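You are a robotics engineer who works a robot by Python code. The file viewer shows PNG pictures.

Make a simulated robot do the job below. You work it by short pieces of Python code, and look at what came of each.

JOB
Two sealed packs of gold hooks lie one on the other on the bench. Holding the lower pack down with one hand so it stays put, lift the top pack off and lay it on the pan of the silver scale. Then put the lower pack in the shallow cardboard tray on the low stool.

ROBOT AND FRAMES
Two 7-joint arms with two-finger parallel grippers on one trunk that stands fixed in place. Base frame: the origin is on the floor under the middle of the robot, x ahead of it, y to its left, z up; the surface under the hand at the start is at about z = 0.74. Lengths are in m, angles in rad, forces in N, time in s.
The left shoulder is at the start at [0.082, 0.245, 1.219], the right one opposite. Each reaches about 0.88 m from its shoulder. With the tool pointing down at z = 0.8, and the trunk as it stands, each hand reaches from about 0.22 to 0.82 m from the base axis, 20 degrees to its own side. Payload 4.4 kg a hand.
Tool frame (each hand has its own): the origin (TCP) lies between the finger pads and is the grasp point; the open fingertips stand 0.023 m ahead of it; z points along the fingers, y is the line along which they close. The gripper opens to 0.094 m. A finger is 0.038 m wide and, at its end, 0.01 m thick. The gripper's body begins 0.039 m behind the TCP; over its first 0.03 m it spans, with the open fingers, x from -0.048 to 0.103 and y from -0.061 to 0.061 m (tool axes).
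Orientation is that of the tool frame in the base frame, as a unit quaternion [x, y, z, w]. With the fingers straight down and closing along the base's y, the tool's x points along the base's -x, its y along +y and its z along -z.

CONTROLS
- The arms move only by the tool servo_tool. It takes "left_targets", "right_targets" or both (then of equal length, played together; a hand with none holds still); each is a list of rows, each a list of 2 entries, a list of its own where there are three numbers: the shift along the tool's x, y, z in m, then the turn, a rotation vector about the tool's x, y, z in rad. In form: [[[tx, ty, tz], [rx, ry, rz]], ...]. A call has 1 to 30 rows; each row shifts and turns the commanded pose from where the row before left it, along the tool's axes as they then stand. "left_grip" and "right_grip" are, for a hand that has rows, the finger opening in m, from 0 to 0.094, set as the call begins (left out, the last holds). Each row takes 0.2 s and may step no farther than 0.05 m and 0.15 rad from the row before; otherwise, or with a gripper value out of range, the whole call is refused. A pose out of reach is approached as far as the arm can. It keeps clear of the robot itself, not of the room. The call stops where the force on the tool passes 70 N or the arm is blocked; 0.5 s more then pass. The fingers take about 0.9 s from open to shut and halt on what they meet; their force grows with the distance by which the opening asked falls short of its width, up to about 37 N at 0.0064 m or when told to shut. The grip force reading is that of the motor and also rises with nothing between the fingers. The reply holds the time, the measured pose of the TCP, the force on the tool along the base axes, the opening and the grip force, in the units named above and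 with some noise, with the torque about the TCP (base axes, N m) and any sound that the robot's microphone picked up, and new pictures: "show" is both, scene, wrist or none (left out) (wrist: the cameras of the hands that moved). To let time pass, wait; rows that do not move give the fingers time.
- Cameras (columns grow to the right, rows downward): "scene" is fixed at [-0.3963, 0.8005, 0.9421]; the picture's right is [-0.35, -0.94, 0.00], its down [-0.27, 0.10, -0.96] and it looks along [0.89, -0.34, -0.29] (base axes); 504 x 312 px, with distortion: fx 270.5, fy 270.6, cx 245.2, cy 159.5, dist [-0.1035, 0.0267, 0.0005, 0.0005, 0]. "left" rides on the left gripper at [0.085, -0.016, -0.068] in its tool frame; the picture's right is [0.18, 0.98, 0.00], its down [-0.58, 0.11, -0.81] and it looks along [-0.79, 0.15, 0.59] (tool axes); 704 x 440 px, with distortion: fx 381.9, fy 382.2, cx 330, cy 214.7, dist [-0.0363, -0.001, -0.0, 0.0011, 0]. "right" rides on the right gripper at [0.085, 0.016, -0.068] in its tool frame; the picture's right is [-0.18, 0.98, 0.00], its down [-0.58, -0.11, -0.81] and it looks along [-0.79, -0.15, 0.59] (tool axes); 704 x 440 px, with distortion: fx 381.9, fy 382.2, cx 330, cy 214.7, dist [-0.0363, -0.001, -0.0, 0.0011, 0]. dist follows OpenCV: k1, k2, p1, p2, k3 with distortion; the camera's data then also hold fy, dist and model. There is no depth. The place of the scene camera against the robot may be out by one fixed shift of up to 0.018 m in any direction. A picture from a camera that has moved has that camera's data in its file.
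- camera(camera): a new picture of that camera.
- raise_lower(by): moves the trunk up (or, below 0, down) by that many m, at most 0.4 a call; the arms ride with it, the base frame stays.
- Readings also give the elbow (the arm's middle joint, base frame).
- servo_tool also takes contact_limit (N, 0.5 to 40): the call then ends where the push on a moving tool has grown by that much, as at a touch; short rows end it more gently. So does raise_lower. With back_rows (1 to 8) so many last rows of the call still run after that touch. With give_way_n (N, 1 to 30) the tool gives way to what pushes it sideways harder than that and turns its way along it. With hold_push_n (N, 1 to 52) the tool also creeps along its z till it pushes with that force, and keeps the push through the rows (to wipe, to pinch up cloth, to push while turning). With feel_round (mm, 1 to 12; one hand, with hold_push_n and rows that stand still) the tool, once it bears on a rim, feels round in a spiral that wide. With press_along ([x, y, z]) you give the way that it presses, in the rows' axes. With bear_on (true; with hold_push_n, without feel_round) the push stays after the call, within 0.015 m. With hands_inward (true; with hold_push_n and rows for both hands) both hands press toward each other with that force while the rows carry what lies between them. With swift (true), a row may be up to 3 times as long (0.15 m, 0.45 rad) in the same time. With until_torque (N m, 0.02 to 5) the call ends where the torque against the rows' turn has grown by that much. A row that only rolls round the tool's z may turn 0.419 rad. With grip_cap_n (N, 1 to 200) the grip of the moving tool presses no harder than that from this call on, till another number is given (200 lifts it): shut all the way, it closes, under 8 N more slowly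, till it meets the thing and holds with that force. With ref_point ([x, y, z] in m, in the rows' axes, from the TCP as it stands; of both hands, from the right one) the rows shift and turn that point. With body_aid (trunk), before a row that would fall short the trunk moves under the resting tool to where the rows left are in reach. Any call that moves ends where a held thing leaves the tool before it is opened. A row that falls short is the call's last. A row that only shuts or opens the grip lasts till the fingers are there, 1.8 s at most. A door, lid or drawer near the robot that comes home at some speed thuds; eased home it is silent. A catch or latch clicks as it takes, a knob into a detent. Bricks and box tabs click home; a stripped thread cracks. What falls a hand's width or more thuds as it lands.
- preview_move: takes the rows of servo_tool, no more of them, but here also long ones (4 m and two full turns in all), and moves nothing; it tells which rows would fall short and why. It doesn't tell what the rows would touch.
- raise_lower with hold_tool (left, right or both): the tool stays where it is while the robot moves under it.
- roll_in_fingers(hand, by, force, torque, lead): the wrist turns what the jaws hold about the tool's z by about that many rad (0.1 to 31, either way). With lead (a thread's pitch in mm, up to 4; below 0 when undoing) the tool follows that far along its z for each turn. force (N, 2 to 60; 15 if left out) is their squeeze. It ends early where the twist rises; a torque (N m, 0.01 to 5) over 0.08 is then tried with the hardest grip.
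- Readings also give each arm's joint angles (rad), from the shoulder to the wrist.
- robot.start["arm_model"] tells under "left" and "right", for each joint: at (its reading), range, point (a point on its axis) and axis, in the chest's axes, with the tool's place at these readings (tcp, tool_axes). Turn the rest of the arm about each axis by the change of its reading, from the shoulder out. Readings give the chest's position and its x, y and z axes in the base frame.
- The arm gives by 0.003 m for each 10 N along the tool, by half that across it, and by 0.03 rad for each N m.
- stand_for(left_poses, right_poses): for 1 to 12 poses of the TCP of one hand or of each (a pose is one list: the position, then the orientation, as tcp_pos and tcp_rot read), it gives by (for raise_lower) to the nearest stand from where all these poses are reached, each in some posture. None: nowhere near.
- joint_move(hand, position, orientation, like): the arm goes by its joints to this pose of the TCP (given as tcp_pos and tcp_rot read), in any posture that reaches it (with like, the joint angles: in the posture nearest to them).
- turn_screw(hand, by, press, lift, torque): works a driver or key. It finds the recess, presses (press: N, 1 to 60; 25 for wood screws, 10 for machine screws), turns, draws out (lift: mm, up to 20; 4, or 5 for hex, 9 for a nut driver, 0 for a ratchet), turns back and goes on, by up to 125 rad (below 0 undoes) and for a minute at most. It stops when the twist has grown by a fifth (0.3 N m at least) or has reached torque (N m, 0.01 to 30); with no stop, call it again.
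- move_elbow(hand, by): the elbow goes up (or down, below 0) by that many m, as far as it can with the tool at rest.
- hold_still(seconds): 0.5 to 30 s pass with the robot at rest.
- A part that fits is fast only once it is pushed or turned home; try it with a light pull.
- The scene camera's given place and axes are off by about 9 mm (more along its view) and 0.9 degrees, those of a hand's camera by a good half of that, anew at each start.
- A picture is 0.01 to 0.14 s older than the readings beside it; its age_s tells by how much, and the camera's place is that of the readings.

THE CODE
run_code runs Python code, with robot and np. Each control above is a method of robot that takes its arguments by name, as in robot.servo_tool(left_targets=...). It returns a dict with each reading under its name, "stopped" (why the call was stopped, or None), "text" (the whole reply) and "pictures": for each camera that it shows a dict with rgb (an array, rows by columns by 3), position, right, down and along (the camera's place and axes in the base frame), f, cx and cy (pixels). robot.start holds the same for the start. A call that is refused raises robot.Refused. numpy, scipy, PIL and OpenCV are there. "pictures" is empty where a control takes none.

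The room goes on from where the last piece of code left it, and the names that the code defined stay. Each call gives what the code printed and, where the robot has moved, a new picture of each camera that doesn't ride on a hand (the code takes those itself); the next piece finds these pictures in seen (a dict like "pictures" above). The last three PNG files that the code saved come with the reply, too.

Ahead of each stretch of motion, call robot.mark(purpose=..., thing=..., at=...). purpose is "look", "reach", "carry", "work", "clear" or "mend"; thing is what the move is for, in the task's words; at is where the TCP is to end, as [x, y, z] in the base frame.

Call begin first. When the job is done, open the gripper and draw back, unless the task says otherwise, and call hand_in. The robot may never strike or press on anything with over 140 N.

Request:
begin()

```text
The code runs in /workdir/runs/start0.
time: 0.0
left_tcp_pos: [0.3274, 0.3856, 0.9932]
left_tcp_rot: [-0.001, 1.0, 0.001, 0.0]
left_wrist_force: [-0.1, 0.8, -0.4]
left_wrist_torque: [-0.06, -0.01, -0.03]
left_grip_width: 0.0939
left_finger_force: 0.0
left_joint angles: [-0.211, 1.346, 0.195, 2.496, 1.33, -1.635, 0.796]
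left_elbow: [0.0624, 0.6132, 1.1429]
right_tcp_pos: [0.561, 0.0294, 0.9898]
right_tcp_rot: [0.0, 1.0, 0.0, 0.0]
right_wrist_force: [0.0, -0.6, -0.9]
right_wrist_torque: [0.0, 0.01, -0.04]
right_grip_width: 0.094
right_finger_force: 0.1
right_joint angles: [1.386, 0.513, -1.168, 1.669, -1.815, 1.625, -1.749]
right_elbow: [0.4691, -0.3022, 1.141]
trunk travel left (down, up): [-0.23, 0.159]
chest position: [0.066, -0.0011, 1.2203]
chest axes: [[0.9898, -0.0002, -0.1426], [0.0002, 1.0, 0.0], [0.1426, 0.0, 0.9898]]
at 0 s; pictures: scene
```

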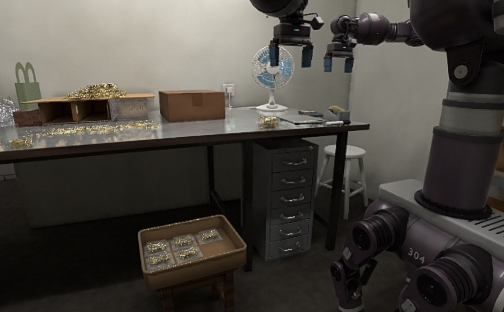

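```python
from PIL import Image
import cv2
print(robot.start.keys())
print(robot.start['arm_model'])
P={}
for c in ['scene','left','right']:
    r=robot.camera(camera=c)
    p=r['pictures'][c]
    P[c]=p
    print(c,{k:v for k,v in p.items() if k!='rgb'})
    im=Image.fromarray(p['rgb'])
    s=3 if c=='scene' else 2
    im.resize((im.width*s,im.height*s),Image.LANCZOS).save(f'{c}0.png')
```

```text
dict_keys(['stopped', 'text', 'time', 'left_tcp_pos', 'left_tcp_rot', 'left_wrist_force', 'left_wrist_torque', 'left_grip_width', 'left_finger_force', 'left_joint angles', 'left_elbow', 'right_tcp_pos', 'right_tcp_rot', 'right_wrist_force', 'right_wrist_torque', 'right_grip_width', 'right_finger_force', 'right_joint angles', 'right_elbow', 'trunk travel left (down, up)', 'chest position', 'chest axes', 'pictures', 'arm_model'])
{'left': {'at': [-0.21084, 1.346, 0.196, 2.49512, 1.32942, -1.63555, 0.79517], 'range': [[-1.15192, 2.96706], [-0.40143, 2.56563], [-2.56563, 2.56563], [0.03491, 2.51327], [-2.86234, 2.86234], [-2.00713, 2.00713], [-3.00197, 3.00197]], 'point': [[0.02, 0.1708, 0.0], [0.0154, 0.2446, 0.0005], [0.0037, 0.3538, -0.0234], [0.0077, 0.6117, -0.0793], [0.1063, 0.5542, -0.0655], [0.2668, 0.3868, -0.0271], [0.2746, 0.3868, -0.0815]], 'axis': [[0.0, -0.9553, -0.2955], [0.9779, 0.0618, -0.1999], [0.1048, -0.9716, 0.2123], [0.0129, -0.2121, -0.9772], [-0.6826, 0.7122, -0.1636], [-0.7064, -0.7005, -0.1019], [-0.1426, -0.0002, 0.9898]], 'slides': [False, False, False, False, False, False, False], 'tcp': [0.2899, 0.3868, -0.1874], 'tool_axes': [[-0.9898, -0.0005, -0.1426], [-0.0005, 1.0, 0.0002], [0.1426, 0.0002, -0.9898]]}, 'right': {'at': [1.38597, 0.5126, -1.16763, 1.66923, -1.81444, 1.62525, -1.74865], 'range': [[-1.15192, 2.96706], [-0.40143, 2.56563], [-2.56563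, 2.56563], [0.03491, 2.51327], [-2.86234, 2.86234], [-2.00713, 2.00713], [-3.00197, 3.00197]], 'point': [[0.02, -0.1708, 0.0], [0.0415, -0.2395, 0.017], [0.1494, -0.2681, 0.0048], [0.4095, -0.3044, -0.0217], [0.4592, -0.2007, -0.0162], [0.4985, 0.0302, 0.0024], [0.5063, 0.0302, -0.052]], 'axis': [[0.0, -0.9553, 0.2955], [-0.1838, -0.2905, -0.9391], [0.9608, -0.2547, -0.1093], [0.0877, -0.0947, 0.9916], [0.1673, 0.9827, 0.0791], [-0.9742, 0.1772, -0.1402], [0.1424, 0.0001, -0.9898]], 'slides': [False, False, False, False, False, False, False], 'tcp': [0.5216, 0.0302, -0.158], 'tool_axes': [[-0.9898, 0.0003, -0.1424], [0.0003, 1.0, 0.0001], [0.1424, 0.0001, -0.9898]]}}
scene {'position': array([-0.3963,  0.8005,  0.9421]), 'right': array([-0.3546, -0.935 ,  0.    ]), 'down': array([-0.2739,  0.1039, -0.9561]), 'along': array([ 0.894, -0.339, -0.293]), 'f': 270.5, 'cx': 245.2, 'cy': 159.5, 'fy': 270.6, 'dist': array([-0.1035,  0.0267,  0.0005,  0.0005,  0.    ]), 'model': 'radial', 'age_s': 0.031}
left {'position': array([0.244 , 0.3709, 1.0631]), 'right': array([-0.1858,  0.9826,  0.    ]), 'down': array([0.5812, 0.1098, 0.8063]), 'along': array([ 0.7924,  0.1498, -0.5914]), 'f': 381.9, 'cx': 330.0, 'cy': 214.7, 'fy': 382.2, 'dist': array([-0.0363, -0.001 , -0.    ,  0.0011,  0.    ]), 'model': 'radial', 'age_s': 0.05}
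right {'position': array([0.4767, 0.0478, 1.059 ]), 'right': array([0.1841, 0.9829, 0.0014]), 'down': array([ 0.5831, -0.1103,  0.8049]), 'along': array([ 0.7913, -0.1473, -0.5935]), 'f': 381.9, 'cx': 330.0, 'cy': 214.7, 'fy': 382.2, 'dist': array([-0.0363, -0.001 , -0.    ,  0.0011,  0.    ]), 'model': 'radial', 'age_s': 0.02}
at 0 s; pictures: scene0.png, left0.png, right0.png
```

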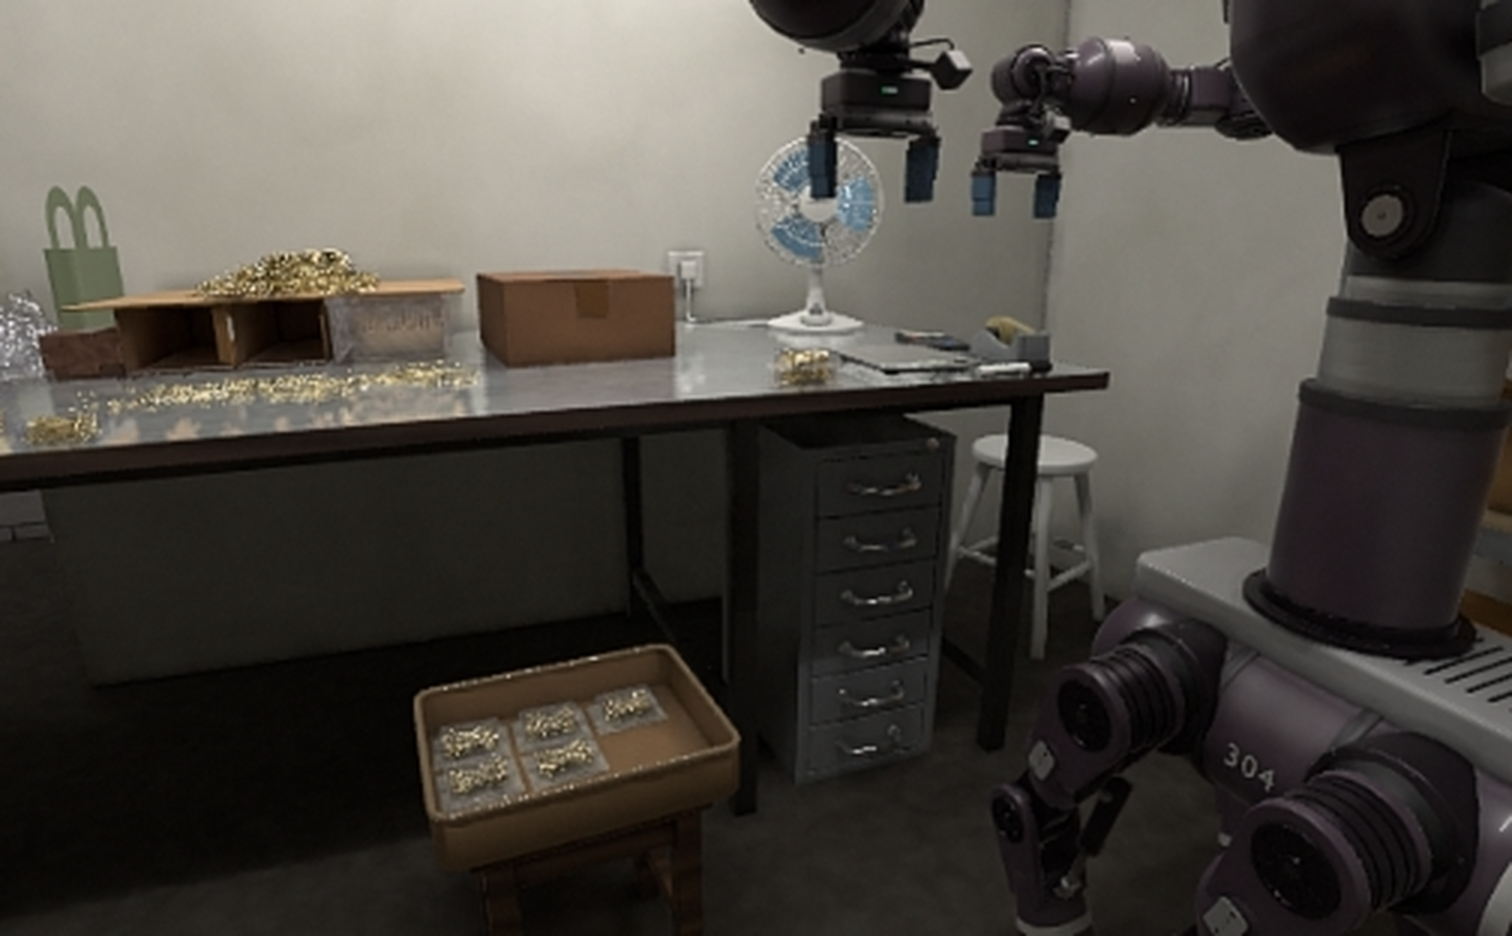

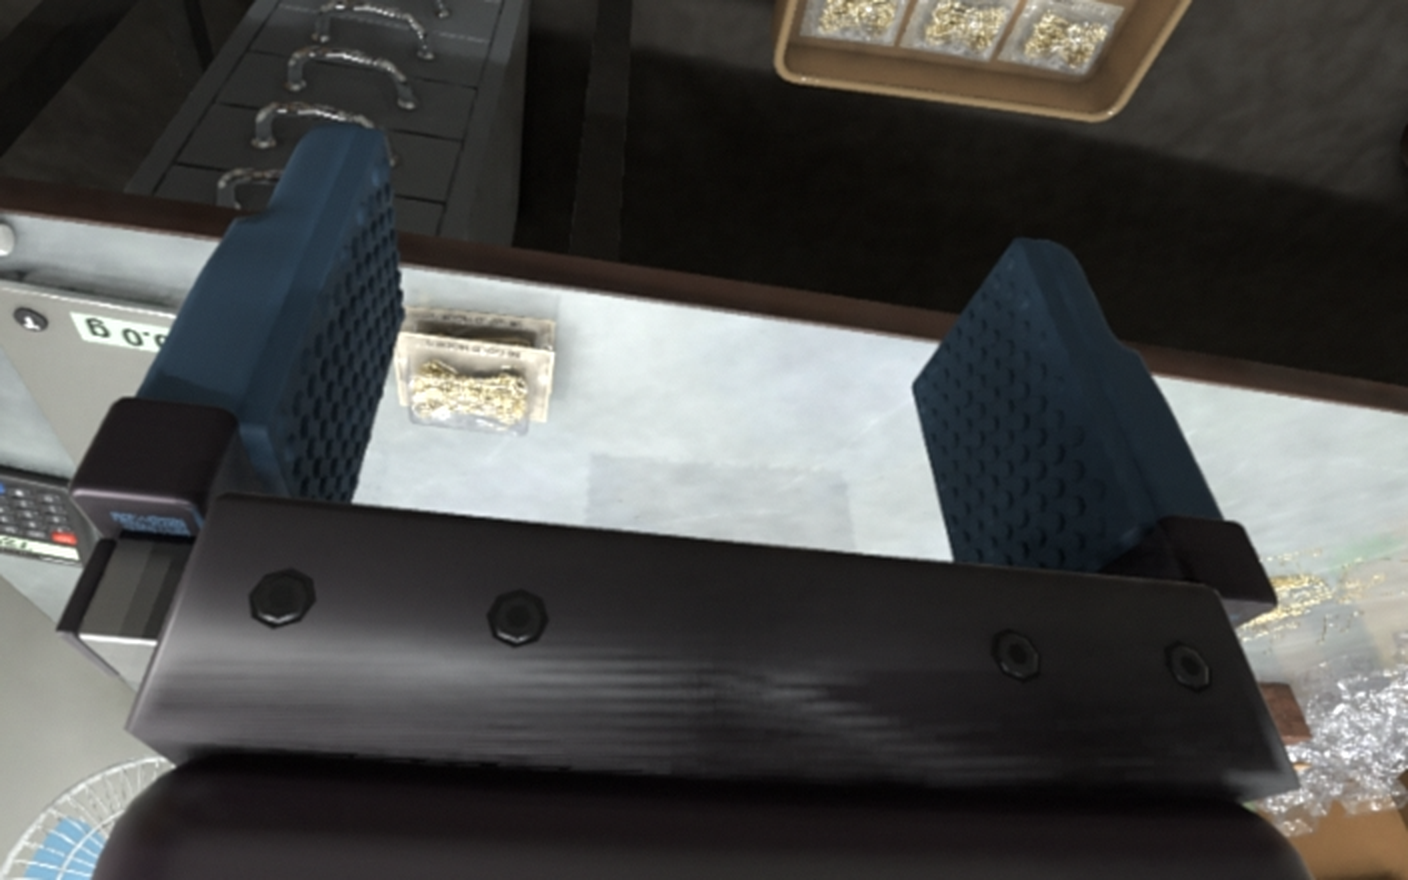

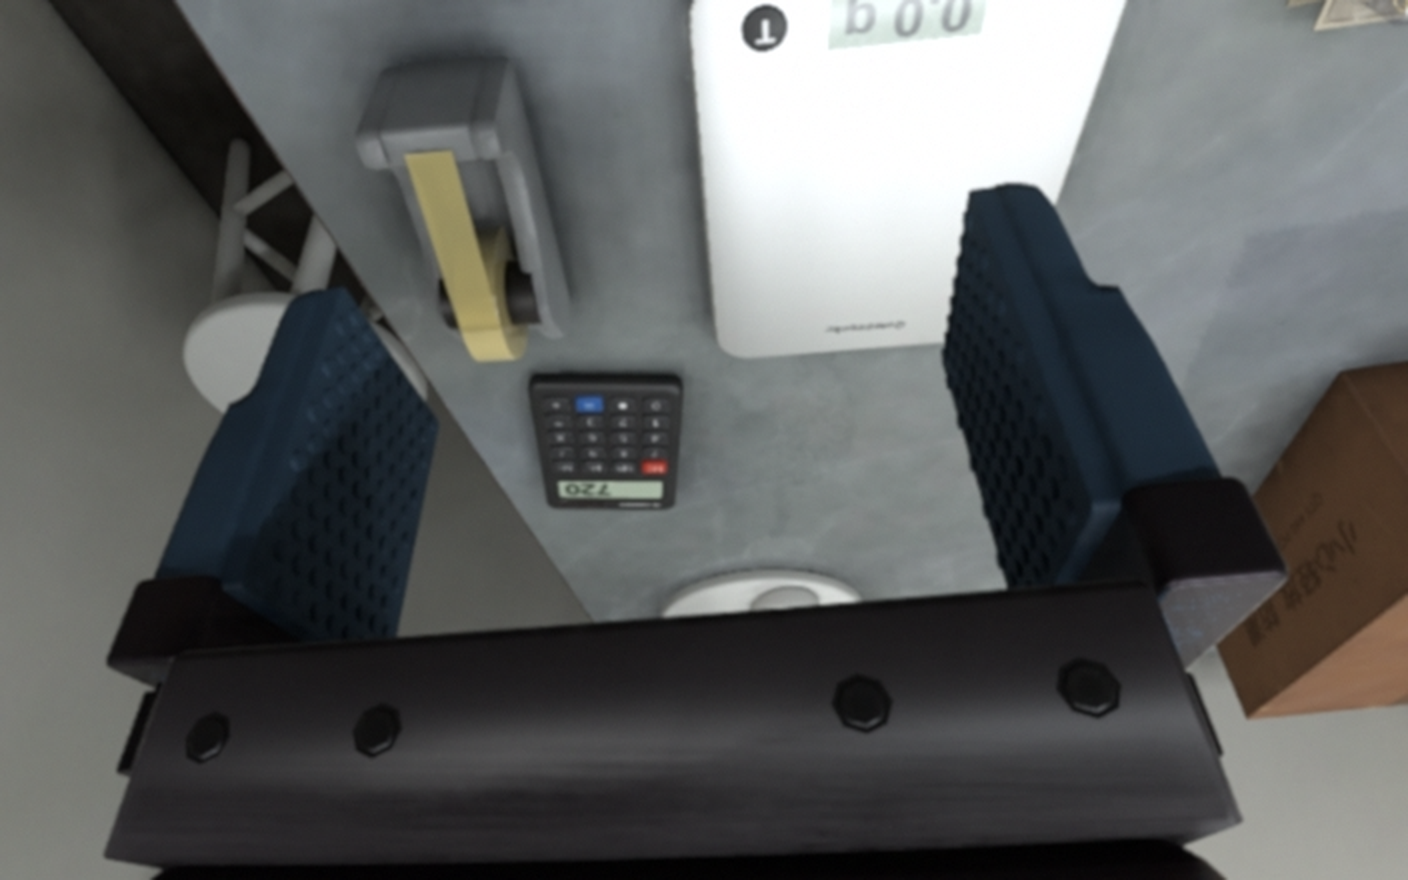

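```python
from scipy.spatial.transform import Rotation as Rot
def K(p): return np.array([[p['f'],0,p['cx']],[0,p['fy'],p['cy']],[0,0,1.]])
def ray(p,u,v):
    n=cv2.undistortPoints(np.array([[[u,v]]],float),K(p),np.array(p['dist'],float))[0,0]
    d=n[0]*p['right']+n[1]*p['down']+p['along']
    return np.array(p['position']),d/np.linalg.norm(d)
def onz(p,u,v,z):
    o,d=ray(p,u,v); return o+d*(z-o[2])/d[2]
def proj(p,X):
    X=np.atleast_2d(np.array(X,float))-p['position']
    c=np.stack([X@p['right'],X@p['down'],X@p['along']],1)
    uv,_=cv2.projectPoints(c,np.zeros(3),np.zeros(3),K(p),np.array(p['dist'],float))
    return uv[:,0]
def tri(*obs):
    A=np.zeros((3,3));b=np.zeros(3);rs=[]
    for p,u,v in obs:
        o,d=ray(p,u,v);M=np.eye(3)-np.outer(d,d);A+=M;b+=M@o;rs.append((o,M))
    X=np.linalg.solve(A,b)
    return X,[np.linalg.norm(M@(X-o)) for o,M in rs]
from PIL import ImageDraw
def crop(p,box,s,name,grid=10,pts=None):
    im=Image.fromarray(p['rgb']).crop(box).resize(((box[2]-box[0])*s,(box[3]-box[1])*s),Image.BICUBIC)
    d=ImageDraw.Draw(im)
    if grid:
        for u in range((box[0]//grid+1)*grid,box[2],grid):
            x=(u-box[0]+.5)*s; d.line([(x,0),(x,8)],fill='red'); d.text((x+2,8),str(u),fill='red')
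        for v in range((box[1]//grid+1)*grid,box[3],grid):
            y=(v-box[1]+.5)*s; d.line([(0,y),(8,y)],fill='red'); d.text((10,y-5),str(v),fill='red')
    if pts is not None:
        for u,v in pts:
            x=(u-box[0]+.5)*s;y=(v-box[1]+.5)*s; d.ellipse([x-3,y-3,x+3,y+3],outline='lime')
    im.save(name)
crop(P['left'],(180,130,300,235),10,'a.png')
crop(P['scene'],(240,95,375,145),10,'b.png')
crop(P['right'],(604,0,704,60),10,'c.png')
for uv in [(200,160),(279,160),(277,176),(273,211),(199,168),(203,203)]:
    print(uv,onz(P['left'],*uv,0.745).round(4),onz(P['left'],*uv,0.76).round(4))
print(onz(P['scene'],268,126,0.74))
```

```text
(200, 160) [0.5913 0.2798 0.745 ] [0.5749 0.2841 0.76  ]
(279, 160) [0.5742 0.3721 0.745 ] [0.5587 0.372  0.76  ]
(277, 176) [0.6028 0.3719 0.745 ] [0.5859 0.3718 0.76  ]
(273, 211) [0.6764 0.3719 0.745 ] [0.656  0.3719 0.76  ]
(199, 168) [0.6057 0.2775 0.745 ] [0.5886 0.2819 0.76  ]
(203, 203) [0.6759 0.2769 0.745 ] [0.6555 0.2814 0.76  ]
[0.64469921 0.30102653 0.74      ]
at 0 s; pictures: a.png, b.png, c.png
```

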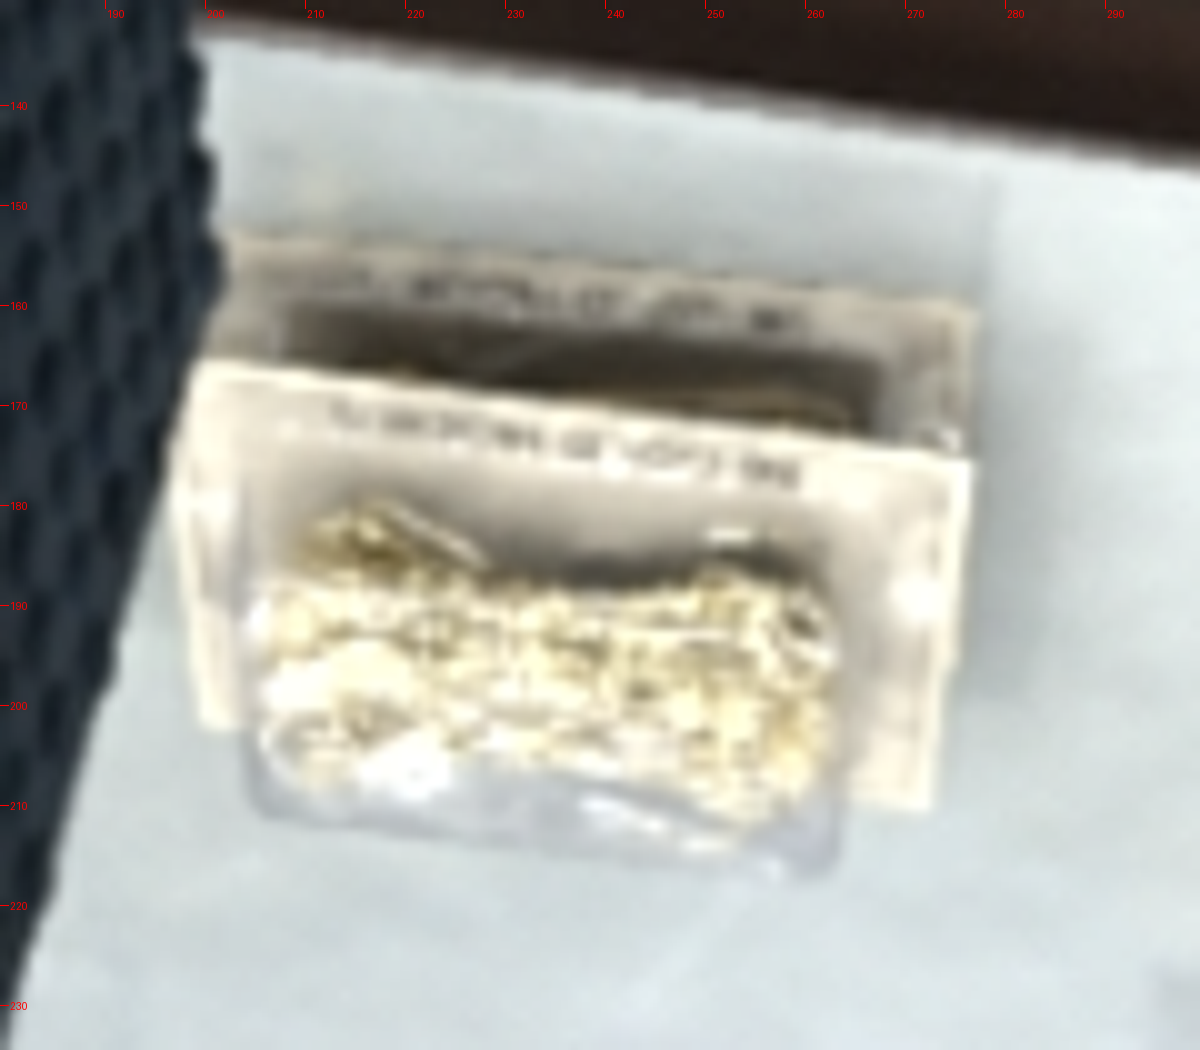

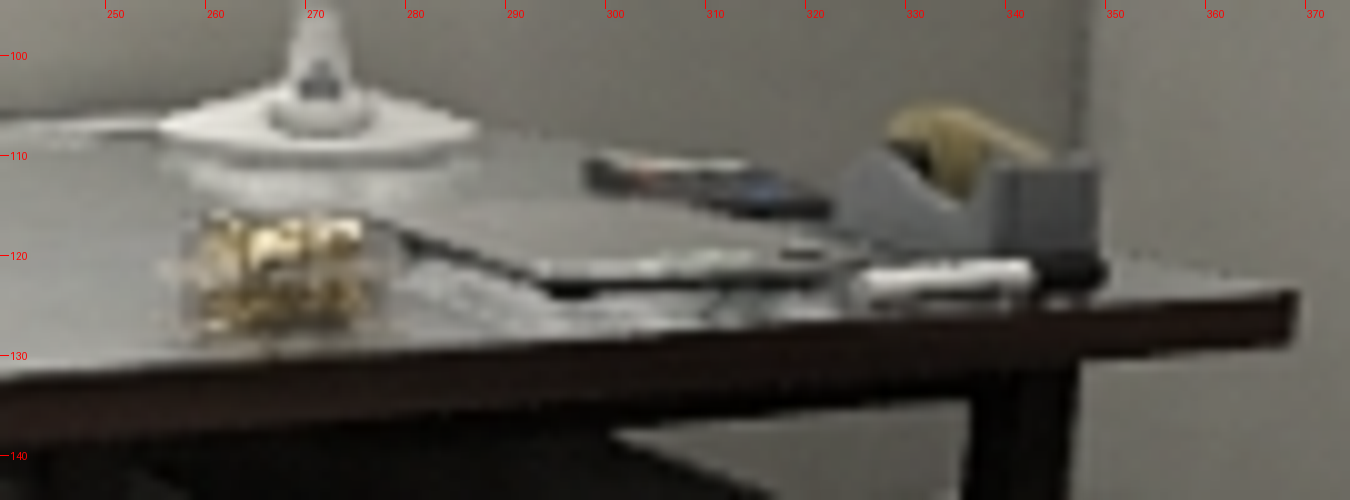

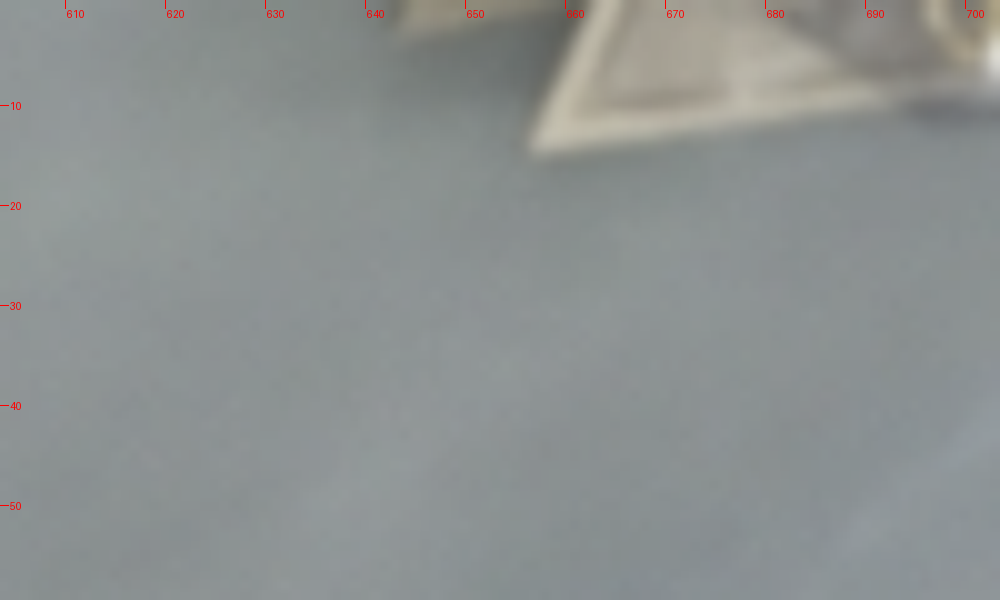

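```python
np.set_printoptions(precision=4,suppress=True)
L,R_,S=P['left'],P['right'],P['scene']
print('top far right',tri((L,199.7,202.3),(R_,656.3,14.8)))
for z in [0.755,0.76,0.765,0.77]:
    print(z,[onz(L,*uv,z)[:2] for uv in [(199,165.5),(277,175.3),(272.7,210.8),(199.7,202.3)]], onz(R_,656.3,14.8,z)[:2])
for z in [0.735,0.74,0.745]:
    print(z,[onz(L,*uv,z)[:2] for uv in [(202,152.5),(277.3,160),(275,196)]], onz(R_,643,3.3,z)[:2])
    print(' edge',[onz(L,*uv,z)[:2] for uv in [(200,133.5),(300,147),(470,169),(700,205)]])
# average of several frames for lower noise
def avg(c,n=8):
    a=[robot.camera(camera=c)['pictures'][c] for _ in range(n)]
    p=dict(a[-1]); p['rgb']=np.mean([x['rgb'].astype(float) for x in a],0).round().astype(np.uint8); return p
La=avg('left');Sa=avg('scene');Ra=avg('right')
crop(La,(180,130,300,235),10,'a.png')
crop(Sa,(245,105,295,140),24,'b.png',grid=5)
crop(Sa,(125,200,265,312),9,'c.png')
```

```text
top far right (array([0.662 , 0.2766, 0.7567]), [np.float64(0.0017473591253746317), np.float64(0.0017473591253745159)])
0.755 [array([0.59  , 0.2808]), array([0.5903, 0.3718]), array([0.6624, 0.3714]), array([0.6616, 0.2757])] [0.6648 0.2795]
0.76 [array([0.5843, 0.2822]), array([0.5847, 0.3717]), array([0.6556, 0.3714]), array([0.6548, 0.2772])] [0.6617 0.2756]
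0.765 [array([0.5787, 0.2837]), array([0.579 , 0.3717]), array([0.6489, 0.3714]), array([0.648 , 0.2788])] [0.6586 0.2718]
0.77 [array([0.5731, 0.2852]), array([0.5734, 0.3717]), array([0.6421, 0.3714]), array([0.6413, 0.2803])] [0.6555 0.268 ]
0.735 [array([0.5887, 0.2804]), array([0.585 , 0.3701]), array([0.6552, 0.3723])] [0.6649 0.2787]
 edge [array([0.5583, 0.2804]), array([0.5585, 0.3946]), array([0.5559, 0.6085]), array([0.5604, 0.9775])]
0.74 [array([0.5834, 0.2817]), array([0.5798, 0.3701]), array([0.649 , 0.3723])] [0.662  0.2752]
 edge [array([0.5535, 0.2818]), array([0.5537, 0.3942]), array([0.5511, 0.6048]), array([0.5555, 0.9683])]
0.745 [array([0.5782, 0.2831]), array([0.5746, 0.3701]), array([0.6427, 0.3723])] [0.6591 0.2716]
 edge [array([0.5487, 0.2832]), array([0.5489, 0.3938]), array([0.5463, 0.6012]), array([0.5507, 0.959 ])]
at 0 s; pictures: a.png, b.png, c.png
```

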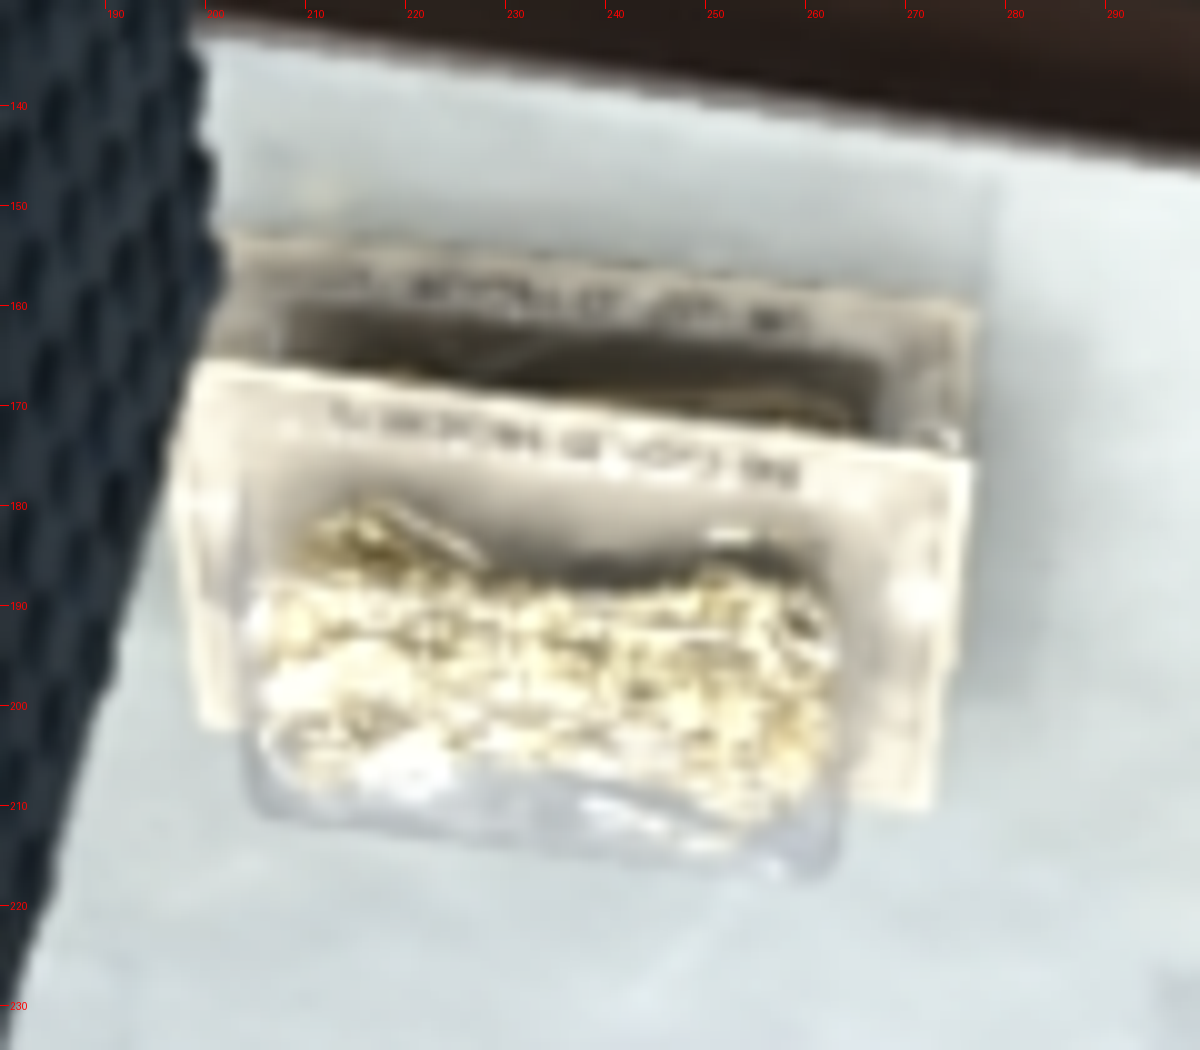

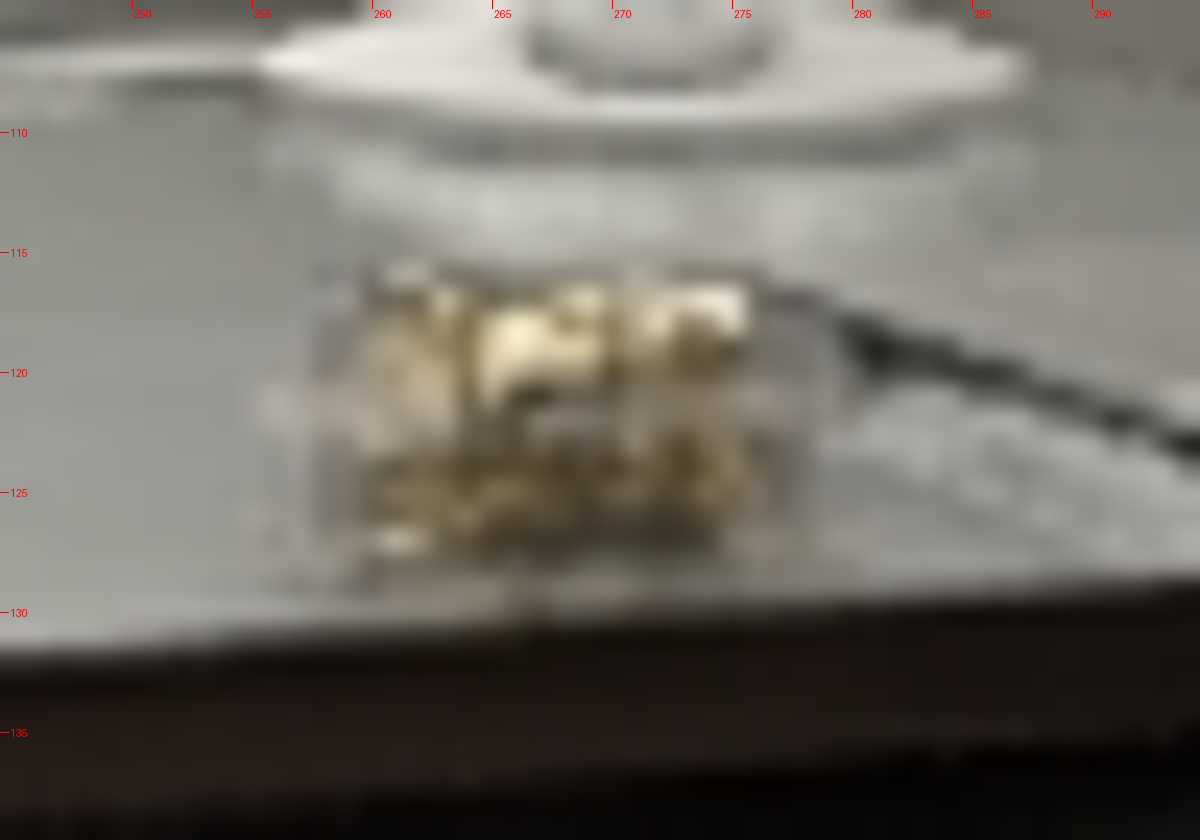

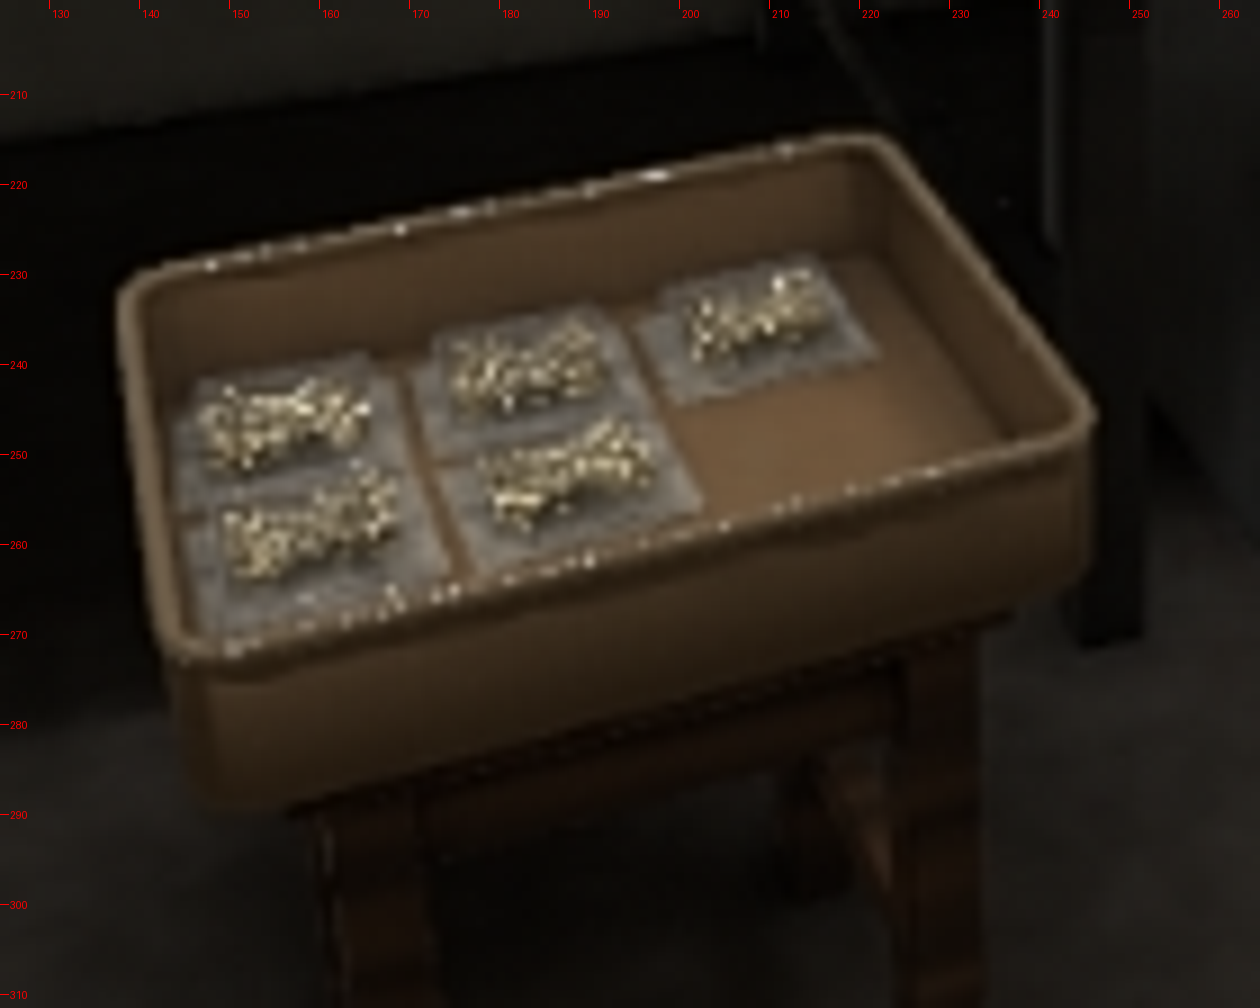

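```python
crop(La,(370,0,610,80),6,'a.png')
Sb=dict(Sa); Sb['rgb']=(255*(Sa['rgb']/255.)**0.55).astype(np.uint8)
crop(Sb,(190,100,380,290),6,'b.png')
Lb=dict(La); Lb['rgb']=(255*(La['rgb']/255.)**0.55).astype(np.uint8)
crop(Lb,(0,0,380,300),4,'c.png',grid=20)
print('tray FR',tri((L,391,37),(S,221,214.8)))
print('tray FL',tri((L,557,58),(S,139,231)))
print('pack1',tri((L,428,8),(S,208,235)))
print('pack2',tri((L,478,14),(S,183,240.5)))
print('pack3',tri((L,532,20),(S,156,246)))
for z in (0.75,0.755,0.76):
    print('scale',z,[onz(R_,*uv,z)[:2] for uv in [(347,5),(360,178),(470,171),(562,0),(530,100),(382,14),(452,10)]])
    print('   L',[onz(L,*uv,z)[:2] for uv in [(15,160),(60,166),(0,141),(85,152)]])
def quat(x,z):
    z=np.array(z,float);z/=np.linalg.norm(z);x=np.array(x,float);x-=z*(x@z);x/=np.linalg.norm(x)
    return Rot.from_matrix(np.stack([x,np.cross(z,x),z],1))
for ph in (0,10,20,30,40):
    a=np.radians(ph)
    for xs in (1,-1):
        q=quat([0,xs,0],[0,np.sin(a),-np.cos(a)])
        pos=np.array([0.62,0.326,0.77])-0.023*q.as_matrix()[:,2]
        r=robot.stand_for(right_poses=[list(pos)+list(q.as_quat())])
        print(ph,xs,r['text'])
```

```text
tray FR (array([0.5775, 0.543 , 0.3972]), [np.float64(0.004460791348550618), np.float64(0.004460791348550441)])
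tray FL (array([0.5545, 0.8665, 0.3999]), [np.float64(0.0029321084359153326), np.float64(0.0029321084359152684)])
pack1 (array([0.5408, 0.6095, 0.3367]), [np.float64(0.004079474226574611), np.float64(0.004079474226574966)])
pack2 (array([0.5344, 0.709 , 0.336 ]), [np.float64(0.001808276237479669), np.float64(0.0018082762374795642)])
pack3 (array([0.5209, 0.8121, 0.3431]), [np.float64(0.0020875534255190877), np.float64(0.0020875534255191544)])
scale 0.75 [array([0.6181, 0.0353]), array([0.8221, 0.0204]), array([0.8338, 0.1502]), array([0.6434, 0.2022]), array([0.7393, 0.198 ]), array([0.6302, 0.0618]), array([0.6369, 0.117 ])]
   L [array([0.6252, 0.0613]), array([0.6266, 0.1124]), array([0.5948, 0.0582]), array([0.5962, 0.1505])]
scale 0.755 [array([0.6158, 0.0355]), array([0.8165, 0.0208]), array([0.828 , 0.1486]), array([0.6407, 0.1997]), array([0.7351, 0.1956]), array([0.6277, 0.0616]), array([0.6343, 0.1158])]
   L [array([0.6191, 0.0663]), array([0.6205, 0.1165]), array([0.5892, 0.0632]), array([0.5906, 0.154 ])]
scale 0.76 [array([0.6135, 0.0357]), array([0.8109, 0.0213]), array([0.8222, 0.1469]), array([0.638 , 0.1972]), array([0.7308, 0.1932]), array([0.6253, 0.0613]), array([0.6317, 0.1147])]
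   L [array([0.613 , 0.0712]), array([0.6144, 0.1206]), array([0.5836, 0.0682]), array([0.5849, 0.1576])]
0 1 by: None
0 -1 by: None
10 1 by: None
10 -1 by: None
20 1 by: -0.2
20 -1 by: None
30 1 by: -0.2
30 -1 by: -0.2
40 1 by: -0.2
40 -1 by: -0.2
at 0 s; pictures: scene, a.png, b.png, c.png
```

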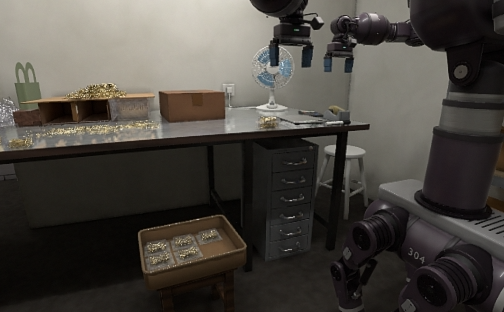

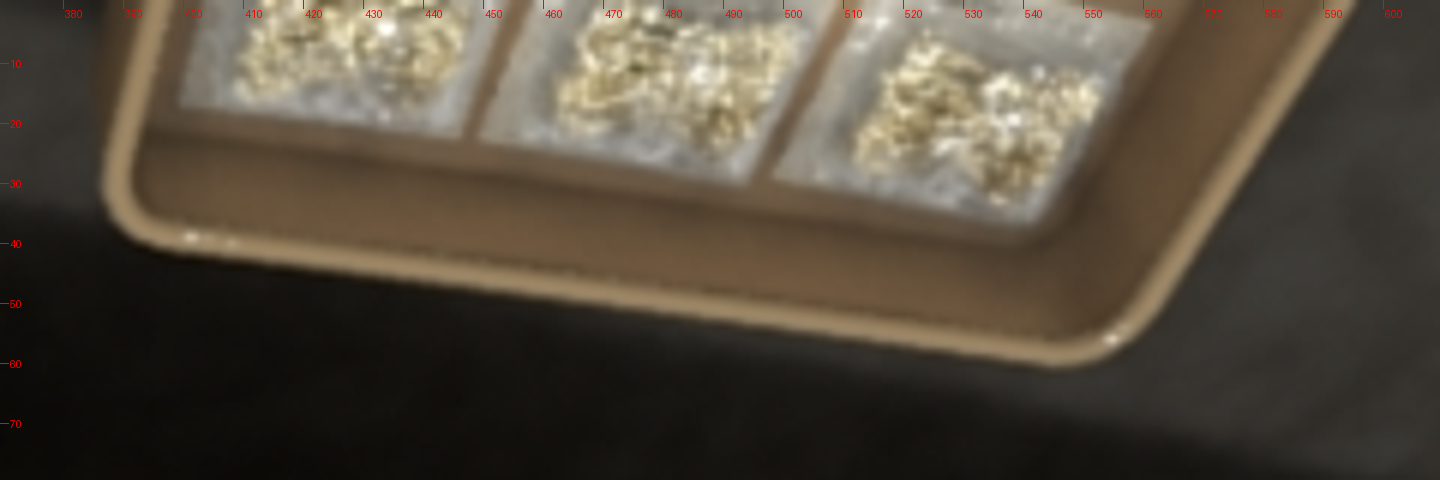

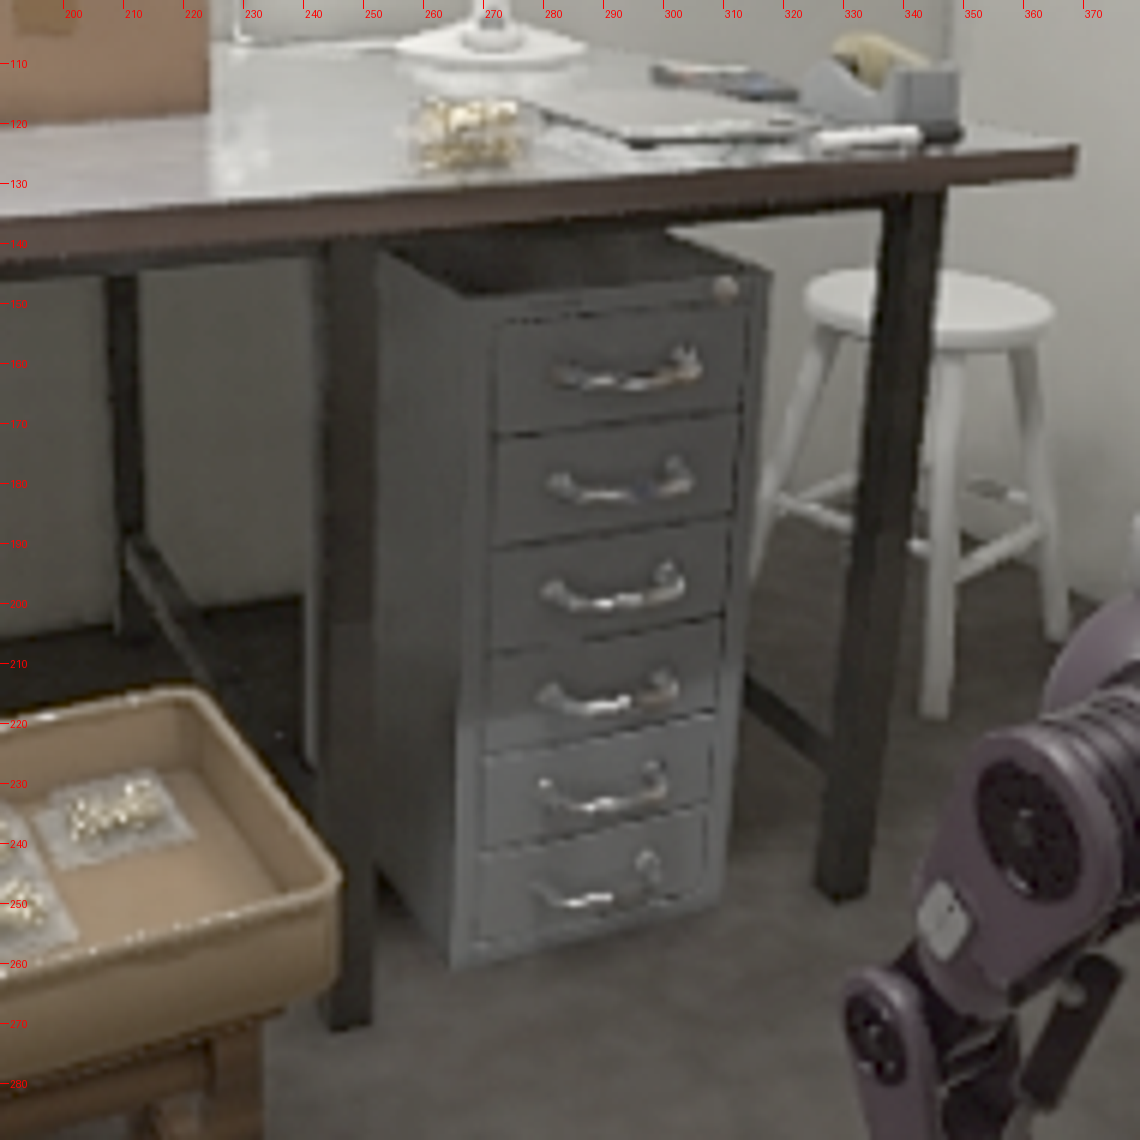

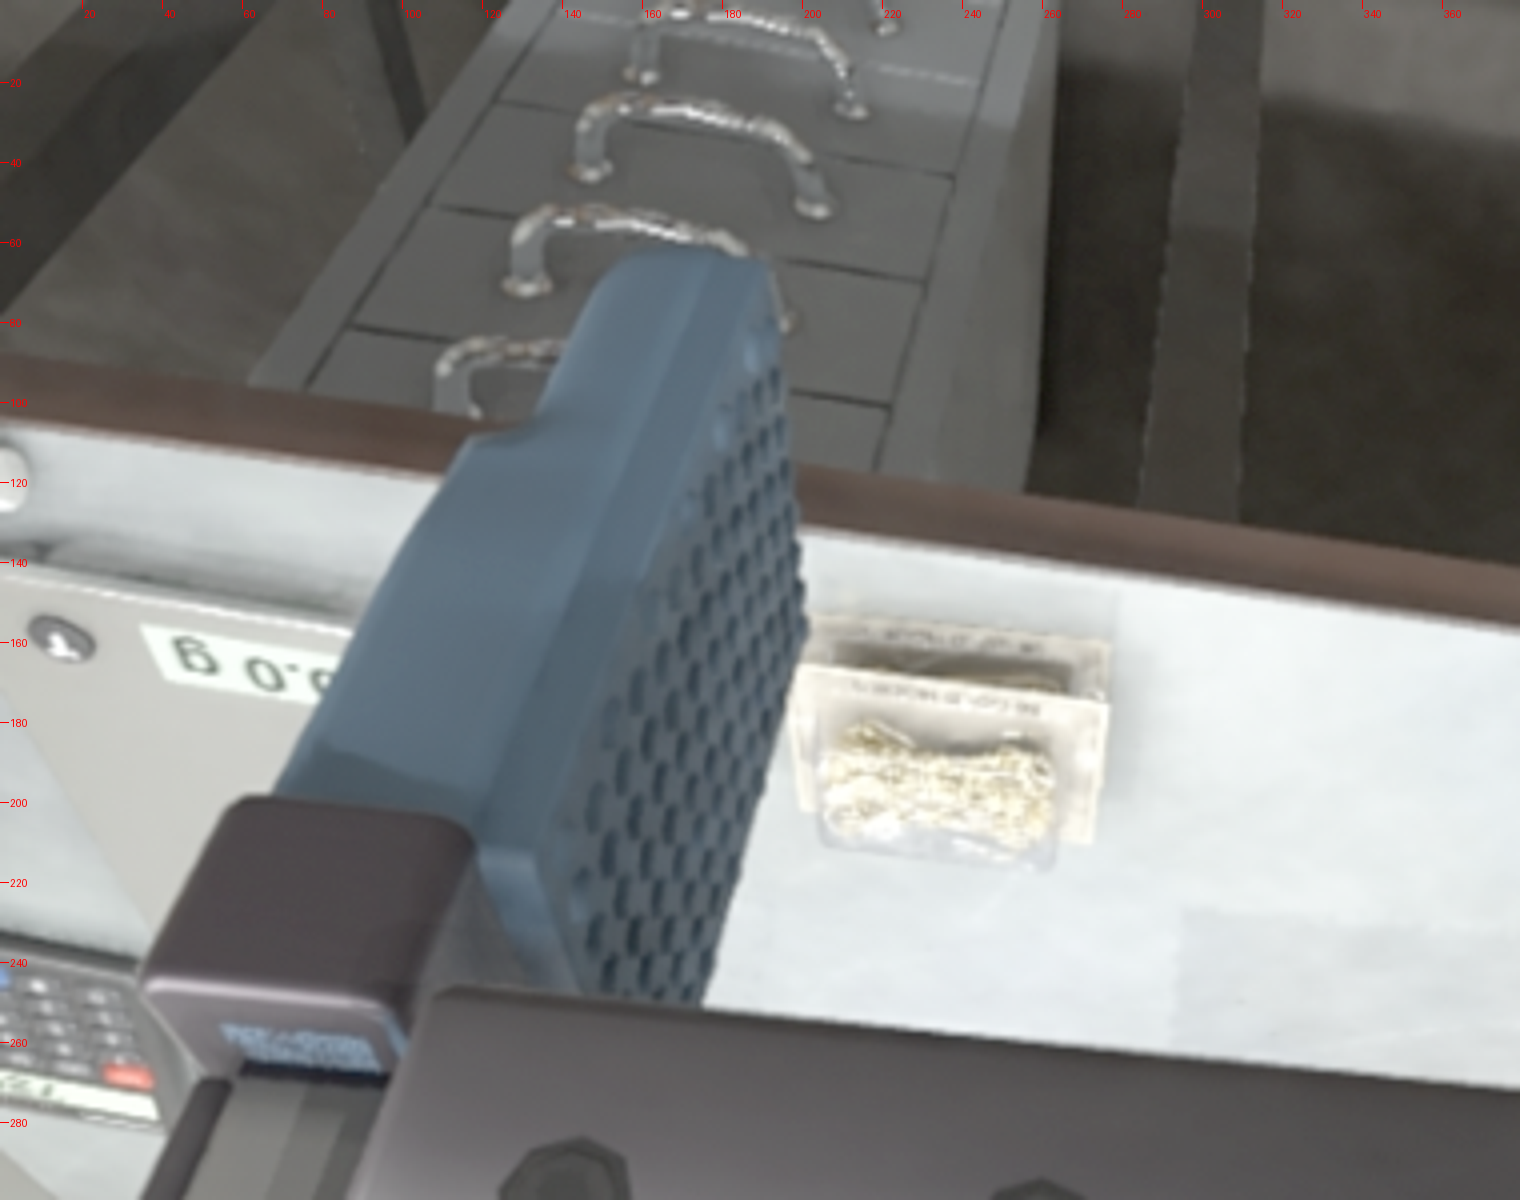

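```python
print('cab h1',tri((L,107,104),(S,304,160)))
print('cab handle2 R',tri((L,131,71),(S,303,177.5)))
print('cab handle3 R',tri((L,147,42.5),(S,302,196)))
print('cab handle3 L',tri((L,203,51.5),(S,281,198.5)))
print('cab drawer corner',tri((L,222,101),(S,272,172.5)),tri((L,231,70),(S,271.5,191)))
print('cab base',onz(S,265,261,0),onz(S,309,250.5,0),'leg',onz(S,245,271,0),onz(S,251.5,270,0))
o,d=ray(S,267,149); print('cab top',[o+d*(x-o[0])/d[0] for x in (0.55,0.58,0.6)])
print('tray',[onz(S,*uv,0.40) for uv in [(221,214.8),(139,231),(145,271),(245,246)]])
print('tray floor',[onz(S,*uv,0.33) for uv in [(199.5,244.5),(222.5,239),(202.5,255.5),(221,228.5),(237,248)]])
def pose(tip,x,z,yoff=0):
    q=quat(x,z);M=q.as_matrix()
    return np.array(tip)-0.023*M[:,2]-yoff*M[:,1],q
def pl(p): return [float(v) for v in list(p[0])+list(p[1].as_quat())]
th=np.radians(65)
Lhold=pose([0.587,0.33,0.742],[0,-1,0],[np.sin(th),0,-np.cos(th)],-0.035)
Lgr=pose([0.617,0.326,0.744],[0,-1,0],[0,0,-1])
Ltray=pose([0.45,0.60,0.335],[0,-1,0],[0,0,-1])
a=np.radians(22)
Rgr=pose([0.62,0.326,0.77],[0,1,0],[0,np.sin(a),-np.cos(a)])
Rsc=pose([0.73,0.11,0.765],[0,1,0],[0,np.sin(a),-np.cos(a)])
for nm,kw in dict(hold=dict(left_poses=[pl(Lhold)]),gr=dict(left_poses=[pl(Lgr)]),tray=dict(left_poses=[pl(Ltray)]),R=dict(right_poses=[pl(Rgr),pl(Rsc)])).items():
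    print(nm,robot.stand_for(**kw)['text'])
print(robot.stand_for(left_poses=[pl(Lhold),pl(Lgr),pl(Ltray)],right_poses=[pl(Rgr),pl(Rsc),pl(Rsc)])['text'])
st=robot.start
def rel(p0,q0,p1,q1):
    return [list(map(float,q0.inv().apply(p1-p0))),list(map(float,(q0.inv()*q1).as_rotvec()))]
print(robot.preview_move(left_targets=[rel(np.array(st['left_tcp_pos']),Rot.from_quat(st['left_tcp_rot']),*Lhold)])['text'])
print(robot.preview_move(right_targets=[rel(np.array(st['right_tcp_pos']),Rot.from_quat(st['right_tcp_rot']),*Rgr)])['text'])
```

```text
cab h1 (array([0.696 , 0.078 , 0.5484]), [np.float64(0.003616467858504372), np.float64(0.0036164678585043773)])
cab handle2 R (array([0.6869, 0.088 , 0.4609]), [np.float64(0.007734945662865427), np.float64(0.007734945662865555)])
cab handle3 R (array([0.6916, 0.0844, 0.3571]), [np.float64(0.008903228561262525), np.float64(0.008903228561262485)])
cab handle3 L (array([0.6937, 0.1981, 0.3608]), [np.float64(0.002431527119675646), np.float64(0.0024315271196757066)])
cab drawer corner (array([0.6862, 0.2592, 0.5103]), [np.float64(0.0045650898924074045), np.float64(0.004565089892407438)]) (array([0.6864, 0.2593, 0.4153]), [np.float64(0.0052336261395394814), np.float64(0.005233626139539346)])
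cab base [0.6987 0.2715 0.    ] [ 0.6909 -0.0014  0.    ] leg [0.6624 0.4003 0.    ] [0.6577 0.3664 0.    ]
cab top [array([0.55  , 0.3485, 0.6657]), array([0.58  , 0.3342, 0.6569]), array([0.6   , 0.3246, 0.6511])]
tray [array([0.5671, 0.5418, 0.4   ]), array([0.5499, 0.8643, 0.4   ]), array([0.3115, 0.8491, 0.4   ]), array([0.3297, 0.526 , 0.4   ])]
tray floor [array([0.4929, 0.651 , 0.33  ]), array([0.4986, 0.5574, 0.33  ]), array([0.4221, 0.6549, 0.33  ]), array([0.5761, 0.5414, 0.33  ]), array([0.4221, 0.5232, 0.33  ])]
hold by: 0.0
gr by: -0.1
tray by: -0.2
R by: -0.2
by: -0.2
every row is in reach
right hand would fall short: row 1 (row 1: the arm would meet the robot's body; short by 0.086 m and 0.401 rad; the last pose is in reach with the trunk moved by -0.15 m; with body_aid the robot looks for a place from which the rows are in reach)
at 0 s; pictures: scene
```

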